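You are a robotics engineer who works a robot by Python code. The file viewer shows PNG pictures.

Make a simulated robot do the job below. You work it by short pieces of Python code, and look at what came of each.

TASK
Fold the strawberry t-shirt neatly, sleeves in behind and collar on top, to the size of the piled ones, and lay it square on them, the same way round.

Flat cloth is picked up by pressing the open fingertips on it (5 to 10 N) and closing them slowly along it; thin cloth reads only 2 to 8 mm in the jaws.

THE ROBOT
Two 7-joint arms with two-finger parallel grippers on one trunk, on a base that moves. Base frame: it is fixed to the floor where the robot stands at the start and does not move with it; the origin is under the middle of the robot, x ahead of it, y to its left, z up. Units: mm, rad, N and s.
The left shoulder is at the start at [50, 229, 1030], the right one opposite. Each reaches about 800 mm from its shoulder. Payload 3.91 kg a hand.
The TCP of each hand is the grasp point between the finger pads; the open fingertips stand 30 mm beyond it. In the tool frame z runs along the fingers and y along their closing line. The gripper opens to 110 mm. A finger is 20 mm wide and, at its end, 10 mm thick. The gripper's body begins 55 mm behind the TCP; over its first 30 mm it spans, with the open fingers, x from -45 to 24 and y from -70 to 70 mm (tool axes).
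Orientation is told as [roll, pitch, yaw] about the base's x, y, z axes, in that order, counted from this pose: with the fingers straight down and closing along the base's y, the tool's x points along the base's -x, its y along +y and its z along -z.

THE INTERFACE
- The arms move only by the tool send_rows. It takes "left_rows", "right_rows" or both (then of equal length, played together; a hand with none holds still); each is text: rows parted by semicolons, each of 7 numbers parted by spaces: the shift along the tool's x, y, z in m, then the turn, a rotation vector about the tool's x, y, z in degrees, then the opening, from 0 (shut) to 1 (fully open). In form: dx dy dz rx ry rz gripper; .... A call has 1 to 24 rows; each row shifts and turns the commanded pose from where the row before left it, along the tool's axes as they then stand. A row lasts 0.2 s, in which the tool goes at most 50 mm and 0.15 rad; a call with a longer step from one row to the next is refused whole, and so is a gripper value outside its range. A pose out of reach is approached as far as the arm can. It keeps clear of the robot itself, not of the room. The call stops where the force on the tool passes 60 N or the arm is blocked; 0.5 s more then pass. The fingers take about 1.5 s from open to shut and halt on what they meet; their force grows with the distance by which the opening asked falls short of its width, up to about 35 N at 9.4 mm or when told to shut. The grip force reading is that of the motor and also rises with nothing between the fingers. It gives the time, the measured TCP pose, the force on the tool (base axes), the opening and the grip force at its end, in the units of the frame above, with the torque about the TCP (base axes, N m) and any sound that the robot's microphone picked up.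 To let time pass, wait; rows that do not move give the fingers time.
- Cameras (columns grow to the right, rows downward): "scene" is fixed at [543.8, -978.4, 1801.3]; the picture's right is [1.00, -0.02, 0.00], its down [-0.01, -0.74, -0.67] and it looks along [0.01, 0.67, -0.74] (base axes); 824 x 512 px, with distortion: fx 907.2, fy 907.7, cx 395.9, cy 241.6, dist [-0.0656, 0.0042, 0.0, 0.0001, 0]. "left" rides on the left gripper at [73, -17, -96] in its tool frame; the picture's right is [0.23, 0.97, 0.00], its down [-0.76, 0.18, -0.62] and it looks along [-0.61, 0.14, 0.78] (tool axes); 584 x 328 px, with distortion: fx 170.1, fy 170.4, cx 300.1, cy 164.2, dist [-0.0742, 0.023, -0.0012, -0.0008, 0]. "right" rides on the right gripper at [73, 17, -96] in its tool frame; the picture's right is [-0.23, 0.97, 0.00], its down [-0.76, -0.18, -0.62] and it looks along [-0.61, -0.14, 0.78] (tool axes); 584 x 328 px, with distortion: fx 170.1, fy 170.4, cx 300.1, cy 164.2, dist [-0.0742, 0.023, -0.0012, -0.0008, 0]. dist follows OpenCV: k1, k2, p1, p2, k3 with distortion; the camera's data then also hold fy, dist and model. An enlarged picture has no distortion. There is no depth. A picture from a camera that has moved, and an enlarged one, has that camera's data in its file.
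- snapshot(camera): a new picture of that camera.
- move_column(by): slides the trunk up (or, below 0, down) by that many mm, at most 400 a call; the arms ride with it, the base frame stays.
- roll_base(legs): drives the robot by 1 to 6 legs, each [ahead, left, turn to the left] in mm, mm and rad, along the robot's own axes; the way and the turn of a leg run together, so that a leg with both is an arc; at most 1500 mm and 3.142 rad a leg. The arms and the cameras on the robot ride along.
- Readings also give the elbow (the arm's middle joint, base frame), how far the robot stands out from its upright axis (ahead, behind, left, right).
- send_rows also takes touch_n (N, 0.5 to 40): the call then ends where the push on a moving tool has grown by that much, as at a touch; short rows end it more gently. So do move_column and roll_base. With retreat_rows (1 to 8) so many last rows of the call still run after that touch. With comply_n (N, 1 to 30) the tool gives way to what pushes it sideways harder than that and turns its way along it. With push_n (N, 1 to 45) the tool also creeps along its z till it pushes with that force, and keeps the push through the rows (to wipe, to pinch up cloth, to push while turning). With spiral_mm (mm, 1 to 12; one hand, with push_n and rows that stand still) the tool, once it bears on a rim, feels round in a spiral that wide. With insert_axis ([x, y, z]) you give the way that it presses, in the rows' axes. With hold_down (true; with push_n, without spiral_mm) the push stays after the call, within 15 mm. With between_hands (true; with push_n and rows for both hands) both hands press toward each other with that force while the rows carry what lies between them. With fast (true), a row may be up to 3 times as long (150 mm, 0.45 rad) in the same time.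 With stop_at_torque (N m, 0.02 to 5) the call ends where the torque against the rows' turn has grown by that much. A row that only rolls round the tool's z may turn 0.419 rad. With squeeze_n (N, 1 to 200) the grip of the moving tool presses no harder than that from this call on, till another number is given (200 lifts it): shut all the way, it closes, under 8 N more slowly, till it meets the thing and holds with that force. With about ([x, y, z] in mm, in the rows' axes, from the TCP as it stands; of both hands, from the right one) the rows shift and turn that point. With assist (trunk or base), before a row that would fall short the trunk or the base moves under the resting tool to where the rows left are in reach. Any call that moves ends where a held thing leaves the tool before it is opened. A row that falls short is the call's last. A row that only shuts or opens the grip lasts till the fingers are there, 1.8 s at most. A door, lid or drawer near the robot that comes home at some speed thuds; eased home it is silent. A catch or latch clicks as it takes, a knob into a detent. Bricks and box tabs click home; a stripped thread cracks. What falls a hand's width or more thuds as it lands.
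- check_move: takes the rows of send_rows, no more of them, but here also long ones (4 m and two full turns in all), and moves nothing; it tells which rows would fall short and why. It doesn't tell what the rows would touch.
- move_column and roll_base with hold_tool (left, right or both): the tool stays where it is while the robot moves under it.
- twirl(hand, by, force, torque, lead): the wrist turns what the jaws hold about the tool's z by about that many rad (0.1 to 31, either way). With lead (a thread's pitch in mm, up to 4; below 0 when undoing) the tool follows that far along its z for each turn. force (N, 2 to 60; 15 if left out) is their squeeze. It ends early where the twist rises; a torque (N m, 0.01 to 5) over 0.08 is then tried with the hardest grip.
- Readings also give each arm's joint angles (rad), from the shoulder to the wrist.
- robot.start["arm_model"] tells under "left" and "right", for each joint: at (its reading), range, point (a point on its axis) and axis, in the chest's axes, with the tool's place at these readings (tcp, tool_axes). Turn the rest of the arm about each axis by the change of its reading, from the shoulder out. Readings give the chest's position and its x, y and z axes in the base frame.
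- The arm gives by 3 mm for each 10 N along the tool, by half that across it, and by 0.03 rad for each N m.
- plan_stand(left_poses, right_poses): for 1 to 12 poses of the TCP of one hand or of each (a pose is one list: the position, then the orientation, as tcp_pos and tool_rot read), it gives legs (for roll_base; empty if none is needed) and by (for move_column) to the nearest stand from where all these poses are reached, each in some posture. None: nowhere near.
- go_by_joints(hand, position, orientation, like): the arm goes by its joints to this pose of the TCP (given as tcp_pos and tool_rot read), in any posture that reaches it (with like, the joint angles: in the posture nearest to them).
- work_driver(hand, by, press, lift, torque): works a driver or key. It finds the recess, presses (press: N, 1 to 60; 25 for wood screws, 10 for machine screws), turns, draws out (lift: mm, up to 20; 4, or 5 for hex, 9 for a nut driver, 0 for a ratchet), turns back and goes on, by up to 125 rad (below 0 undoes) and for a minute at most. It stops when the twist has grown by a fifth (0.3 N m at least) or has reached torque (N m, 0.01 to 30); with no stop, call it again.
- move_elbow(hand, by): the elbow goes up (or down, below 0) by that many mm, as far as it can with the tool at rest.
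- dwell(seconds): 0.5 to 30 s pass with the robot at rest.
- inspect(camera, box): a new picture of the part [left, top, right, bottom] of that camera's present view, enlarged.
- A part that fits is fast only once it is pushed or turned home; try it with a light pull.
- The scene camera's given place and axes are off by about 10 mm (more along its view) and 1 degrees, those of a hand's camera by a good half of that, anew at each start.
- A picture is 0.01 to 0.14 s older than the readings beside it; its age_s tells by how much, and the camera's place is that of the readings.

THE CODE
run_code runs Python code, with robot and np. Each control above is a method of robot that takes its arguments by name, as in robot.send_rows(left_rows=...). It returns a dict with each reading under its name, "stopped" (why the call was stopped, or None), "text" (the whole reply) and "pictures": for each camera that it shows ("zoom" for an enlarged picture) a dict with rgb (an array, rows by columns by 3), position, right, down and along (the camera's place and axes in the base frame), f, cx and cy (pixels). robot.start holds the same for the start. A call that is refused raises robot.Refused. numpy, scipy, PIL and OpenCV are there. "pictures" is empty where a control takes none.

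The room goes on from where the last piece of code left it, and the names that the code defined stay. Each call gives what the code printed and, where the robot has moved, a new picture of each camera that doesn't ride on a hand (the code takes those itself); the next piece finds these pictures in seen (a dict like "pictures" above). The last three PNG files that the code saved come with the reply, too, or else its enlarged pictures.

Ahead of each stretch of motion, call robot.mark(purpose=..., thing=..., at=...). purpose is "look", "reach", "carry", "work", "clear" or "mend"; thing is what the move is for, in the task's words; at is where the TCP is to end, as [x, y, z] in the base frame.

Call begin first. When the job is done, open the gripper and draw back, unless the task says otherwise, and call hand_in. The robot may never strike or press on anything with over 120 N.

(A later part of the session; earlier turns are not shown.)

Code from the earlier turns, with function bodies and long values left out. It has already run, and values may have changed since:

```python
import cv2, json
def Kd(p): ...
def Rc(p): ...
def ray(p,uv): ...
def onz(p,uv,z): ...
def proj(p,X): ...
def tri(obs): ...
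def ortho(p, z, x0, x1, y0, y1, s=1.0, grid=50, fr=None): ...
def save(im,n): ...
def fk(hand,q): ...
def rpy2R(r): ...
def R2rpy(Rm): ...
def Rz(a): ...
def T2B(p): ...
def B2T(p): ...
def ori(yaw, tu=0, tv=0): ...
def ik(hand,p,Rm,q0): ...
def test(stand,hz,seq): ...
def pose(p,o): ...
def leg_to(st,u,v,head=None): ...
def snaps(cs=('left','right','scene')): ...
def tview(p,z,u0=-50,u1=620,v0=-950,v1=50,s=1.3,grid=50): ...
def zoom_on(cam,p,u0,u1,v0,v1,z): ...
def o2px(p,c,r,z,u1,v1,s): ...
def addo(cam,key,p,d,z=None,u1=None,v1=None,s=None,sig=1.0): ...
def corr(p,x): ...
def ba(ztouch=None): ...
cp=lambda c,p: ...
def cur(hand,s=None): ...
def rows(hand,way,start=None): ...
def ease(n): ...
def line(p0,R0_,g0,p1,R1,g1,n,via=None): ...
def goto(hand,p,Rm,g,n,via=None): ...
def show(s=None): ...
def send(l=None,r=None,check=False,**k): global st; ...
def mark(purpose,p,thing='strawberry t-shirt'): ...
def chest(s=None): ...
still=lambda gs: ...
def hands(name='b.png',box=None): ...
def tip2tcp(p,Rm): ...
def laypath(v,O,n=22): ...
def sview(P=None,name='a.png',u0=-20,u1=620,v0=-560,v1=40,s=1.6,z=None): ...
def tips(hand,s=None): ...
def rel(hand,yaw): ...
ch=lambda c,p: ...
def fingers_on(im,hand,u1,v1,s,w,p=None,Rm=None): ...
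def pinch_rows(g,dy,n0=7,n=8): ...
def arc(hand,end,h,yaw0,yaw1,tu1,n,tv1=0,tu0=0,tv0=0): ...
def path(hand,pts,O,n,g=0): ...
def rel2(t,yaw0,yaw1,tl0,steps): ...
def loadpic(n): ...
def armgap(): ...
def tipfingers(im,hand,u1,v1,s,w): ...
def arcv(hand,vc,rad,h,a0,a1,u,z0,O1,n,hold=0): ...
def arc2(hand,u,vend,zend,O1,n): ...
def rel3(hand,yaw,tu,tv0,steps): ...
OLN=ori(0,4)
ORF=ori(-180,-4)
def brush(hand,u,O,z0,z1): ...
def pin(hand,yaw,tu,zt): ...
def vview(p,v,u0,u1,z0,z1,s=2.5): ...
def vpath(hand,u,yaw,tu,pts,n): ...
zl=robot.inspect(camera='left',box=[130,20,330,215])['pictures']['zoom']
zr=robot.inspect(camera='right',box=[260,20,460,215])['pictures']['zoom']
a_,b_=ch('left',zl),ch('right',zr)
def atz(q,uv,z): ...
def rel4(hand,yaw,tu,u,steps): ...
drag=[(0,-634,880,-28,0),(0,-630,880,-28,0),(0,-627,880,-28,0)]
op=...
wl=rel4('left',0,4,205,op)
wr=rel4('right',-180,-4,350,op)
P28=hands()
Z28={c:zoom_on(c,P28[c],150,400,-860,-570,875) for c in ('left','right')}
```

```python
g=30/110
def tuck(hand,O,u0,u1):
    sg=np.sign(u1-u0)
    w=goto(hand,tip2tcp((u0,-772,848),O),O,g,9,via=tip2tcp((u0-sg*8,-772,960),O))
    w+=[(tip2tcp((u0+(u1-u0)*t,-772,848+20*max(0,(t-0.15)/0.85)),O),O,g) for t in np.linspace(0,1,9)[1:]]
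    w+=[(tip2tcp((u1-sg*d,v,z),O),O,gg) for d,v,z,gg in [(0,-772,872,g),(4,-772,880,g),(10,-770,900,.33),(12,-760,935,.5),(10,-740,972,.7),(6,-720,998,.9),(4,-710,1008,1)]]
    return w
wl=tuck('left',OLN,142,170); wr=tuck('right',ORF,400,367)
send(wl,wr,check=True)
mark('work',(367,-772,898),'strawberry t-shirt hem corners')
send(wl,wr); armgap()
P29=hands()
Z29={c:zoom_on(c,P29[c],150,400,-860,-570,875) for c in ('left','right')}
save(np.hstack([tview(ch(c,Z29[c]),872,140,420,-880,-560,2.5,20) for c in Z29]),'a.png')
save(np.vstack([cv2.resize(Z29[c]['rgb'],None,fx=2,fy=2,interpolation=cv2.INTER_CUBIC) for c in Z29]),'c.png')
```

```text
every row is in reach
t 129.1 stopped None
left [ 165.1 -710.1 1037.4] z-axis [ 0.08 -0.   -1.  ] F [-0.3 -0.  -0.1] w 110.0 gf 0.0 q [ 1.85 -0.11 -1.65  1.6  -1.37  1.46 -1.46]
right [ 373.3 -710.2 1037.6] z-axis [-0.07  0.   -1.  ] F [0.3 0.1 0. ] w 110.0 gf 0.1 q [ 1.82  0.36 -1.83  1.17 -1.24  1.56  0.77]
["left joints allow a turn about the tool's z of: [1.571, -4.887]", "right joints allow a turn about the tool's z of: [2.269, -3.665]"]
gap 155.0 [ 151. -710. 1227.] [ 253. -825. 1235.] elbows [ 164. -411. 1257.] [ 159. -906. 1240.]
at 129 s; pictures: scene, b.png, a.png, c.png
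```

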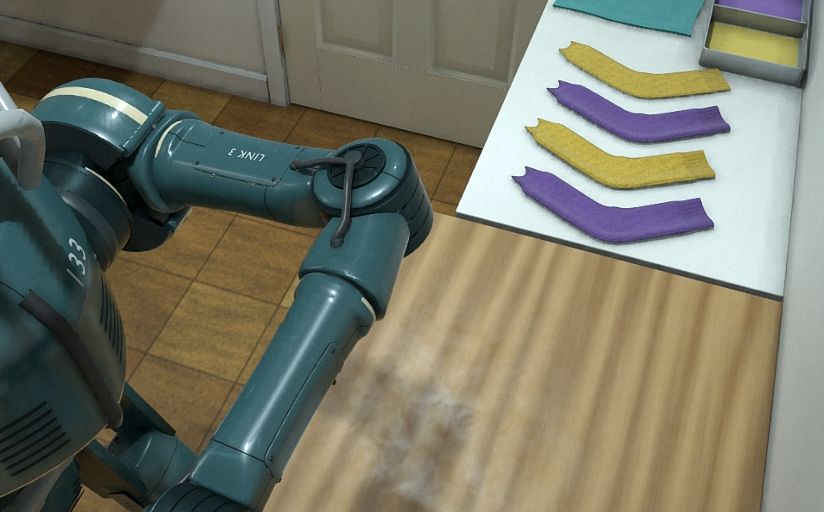

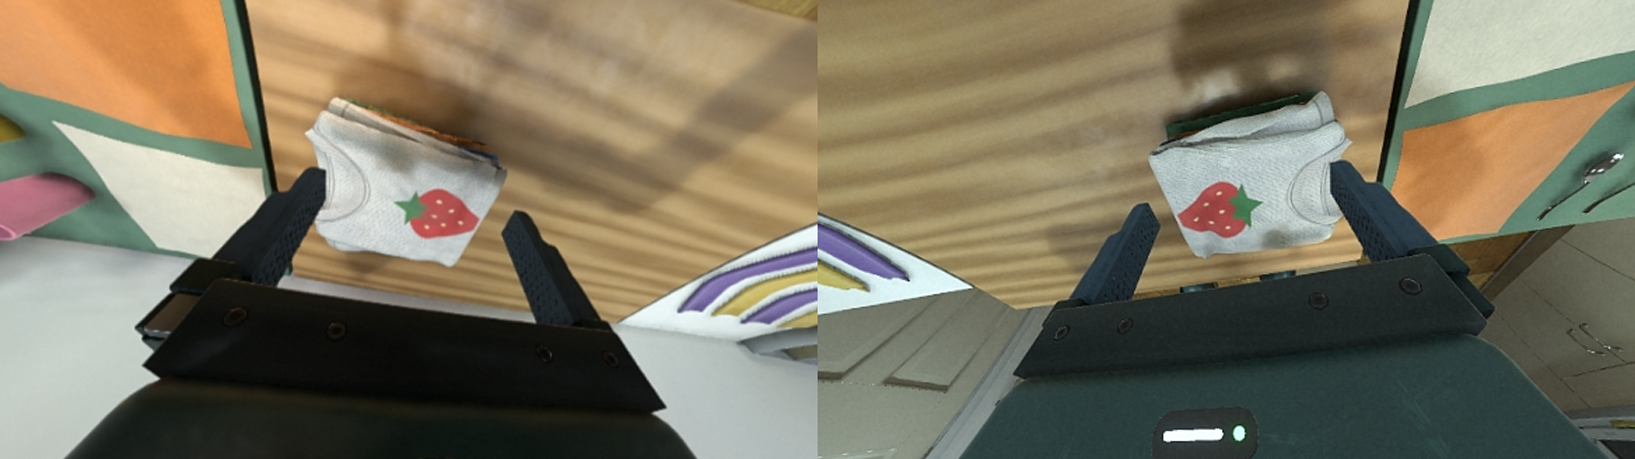

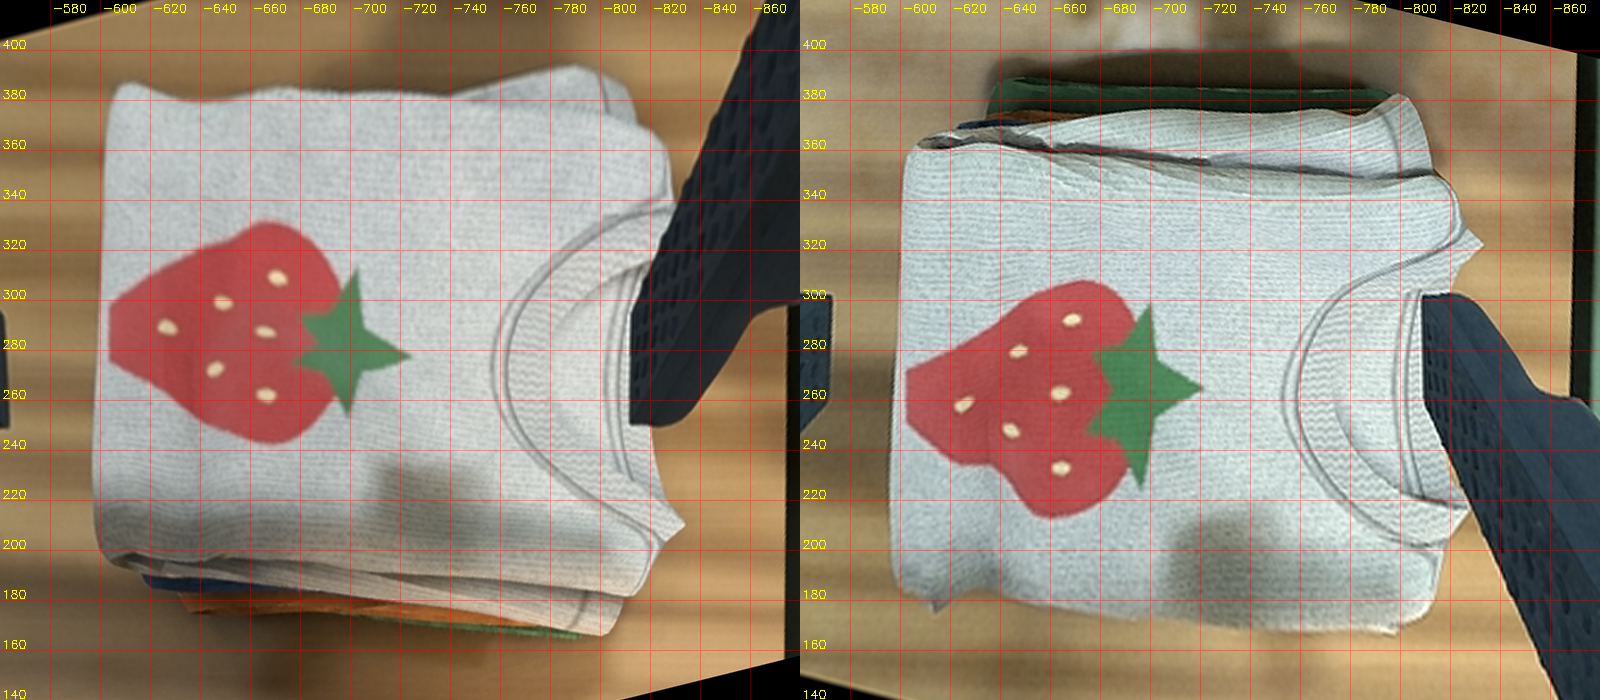

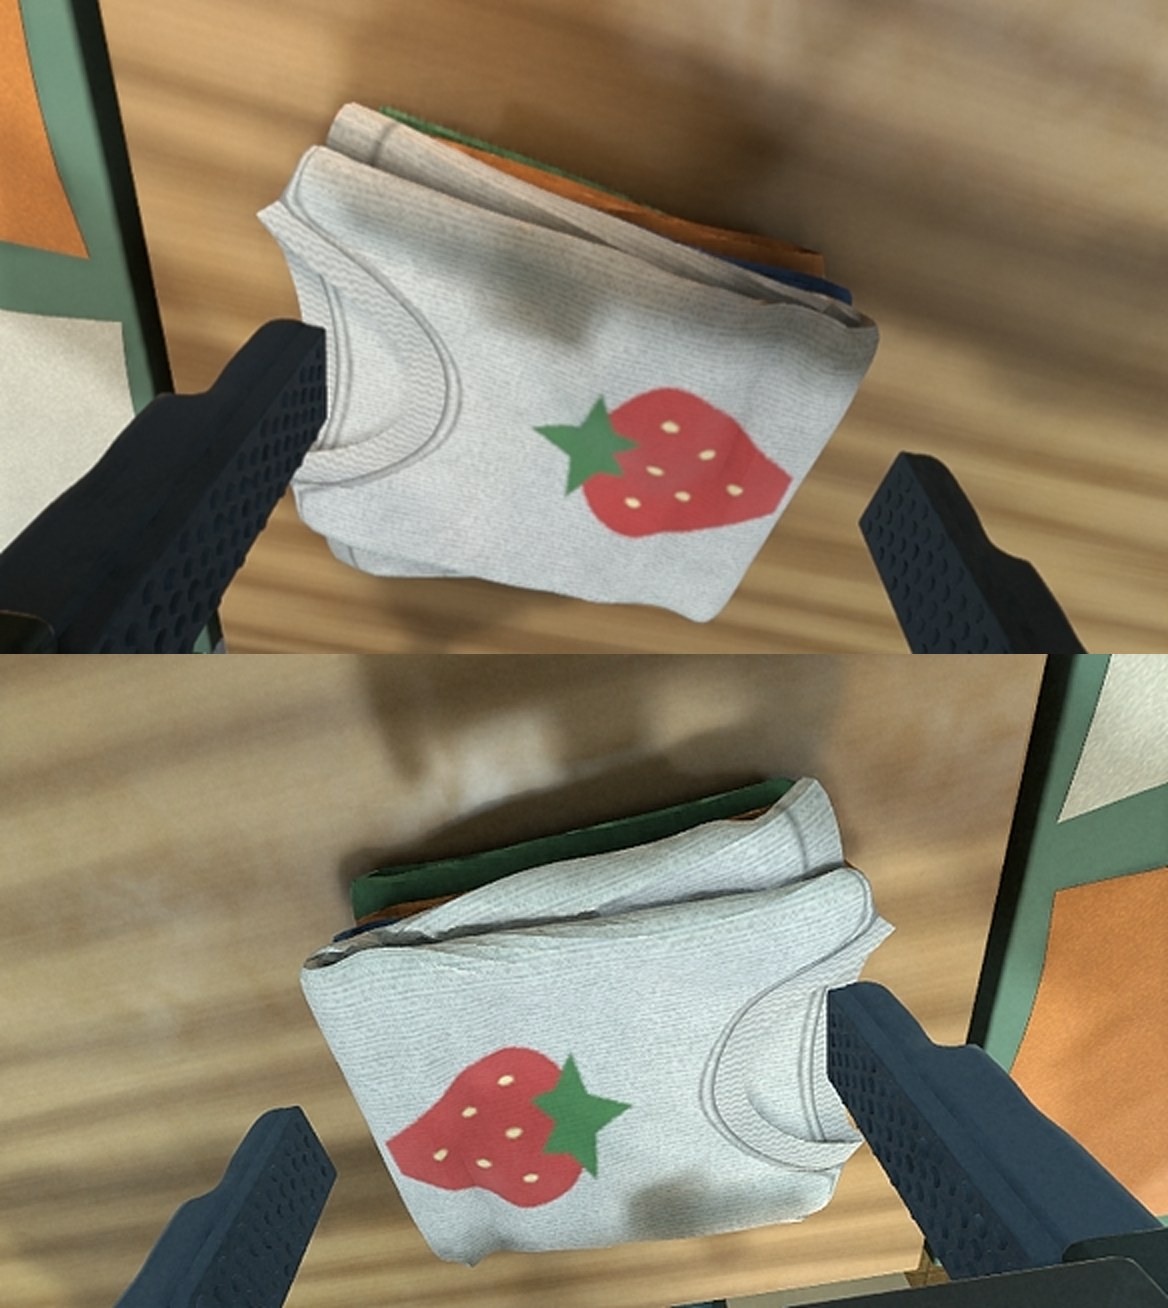

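```python
wl=goto('left',(105,-520,1075),ori(15),1,10,via=(140,-640,1075)); wr=goto('right',(150,-810,1085),ori(-120),1,10,via=(320,-800,1085))
send(wl,wr,check=True)
mark('clear',(150,-810,1085))
send(wl,wr); armgap()
P30=hands()
z=zoom_on('left',P30['left'],150,400,-860,-570,865)
save(cv2.resize(z['rgb'],None,fx=2,fy=2,interpolation=cv2.INTER_CUBIC),'c.png')
save(tview(ch('left',z),875,140,420,-880,-560,2.5,20),'a.png')
```

```text
every row is in reach
t 131.5 stopped None
left [ 105.2 -520.  1076.3] z-axis [-0.  0. -1.] F [-0.3 -0.   0. ] w 110.0 gf 0.1 q [ 1.95  0.52 -1.57  2.24 -1.2   1.52 -1.17]
right [ 150.7 -810.5 1084.6] z-axis [ 0. -0. -1.] F [0.  0.  0.3] w 110.0 gf 0.1 q [ 2.03  1.08 -1.7   2.26 -1.23  1.65  0.13]
["left joints allow a turn about the tool's z of: [1.92, -5.061]", "right joints allow a turn about the tool's z of: [2.967, -3.142]"]
gap 293.0 [ 105. -520. 1266.] [ 150. -810. 1268.] elbows [ 129. -221. 1277.] [   18. -1079.  1243.]
at 131 s; pictures: scene, b.png, c.png, a.png
```

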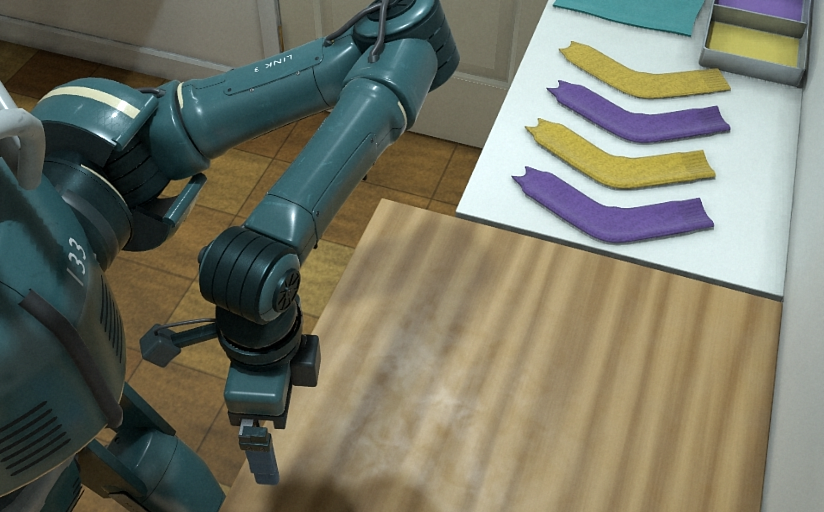

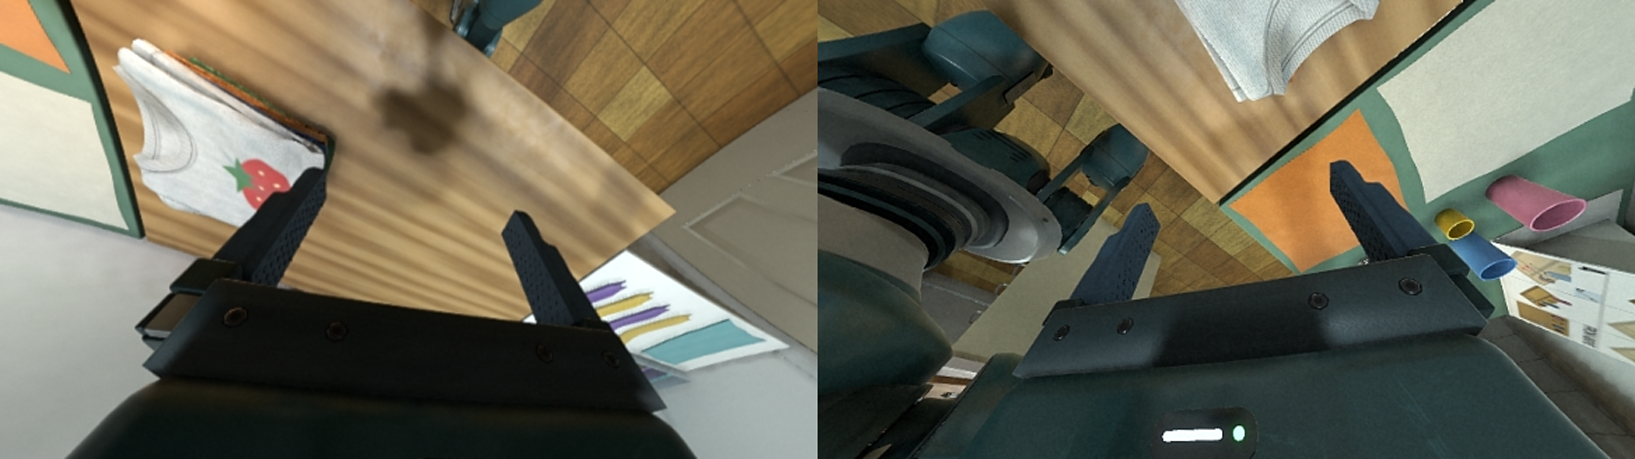

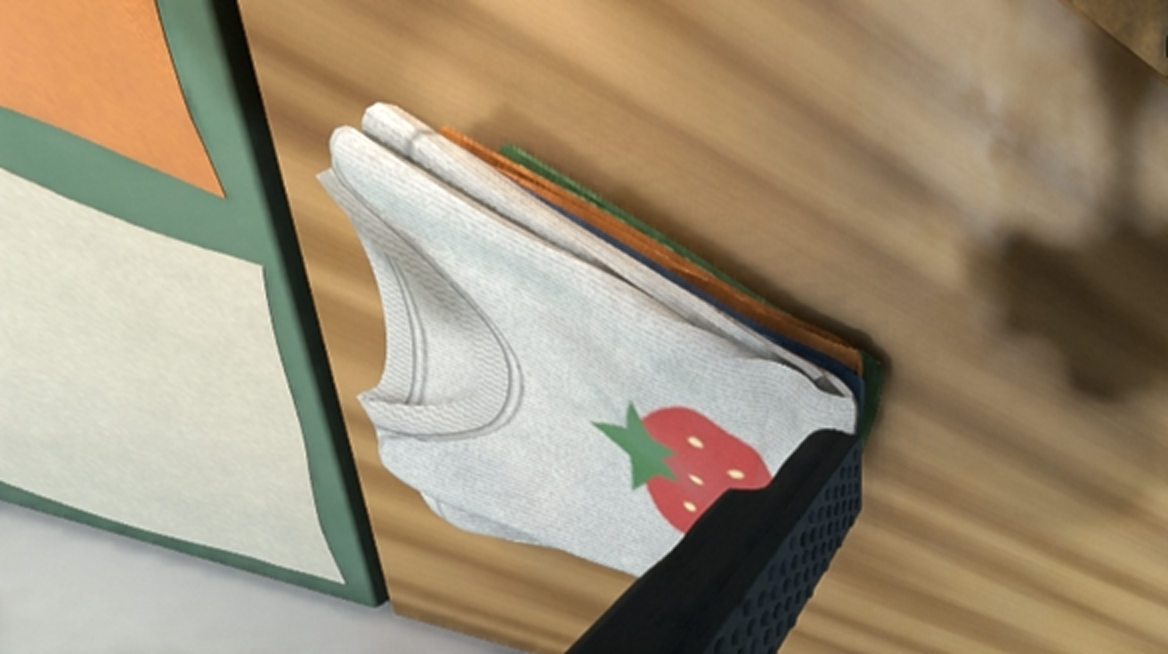

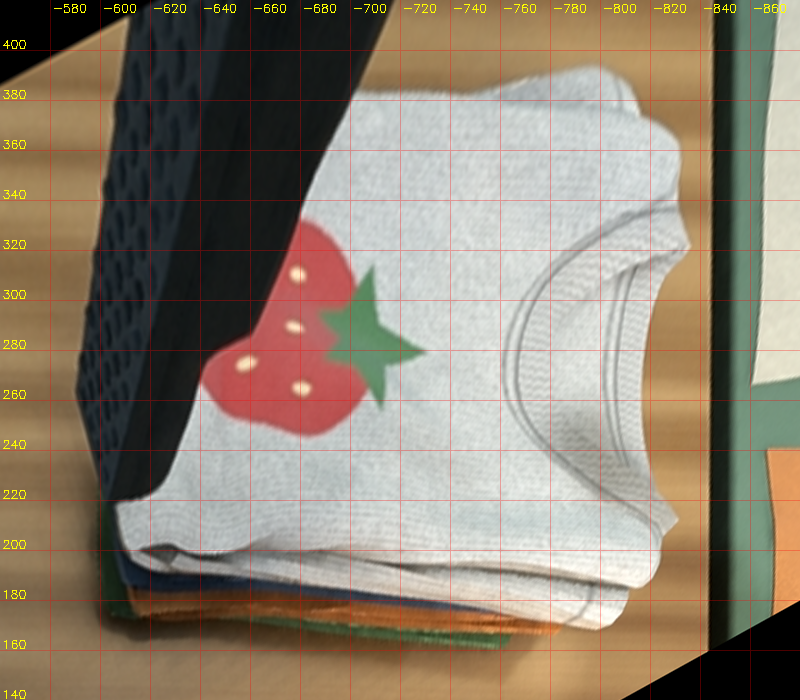

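Request:
hand_in()

```text
Handed in.
```

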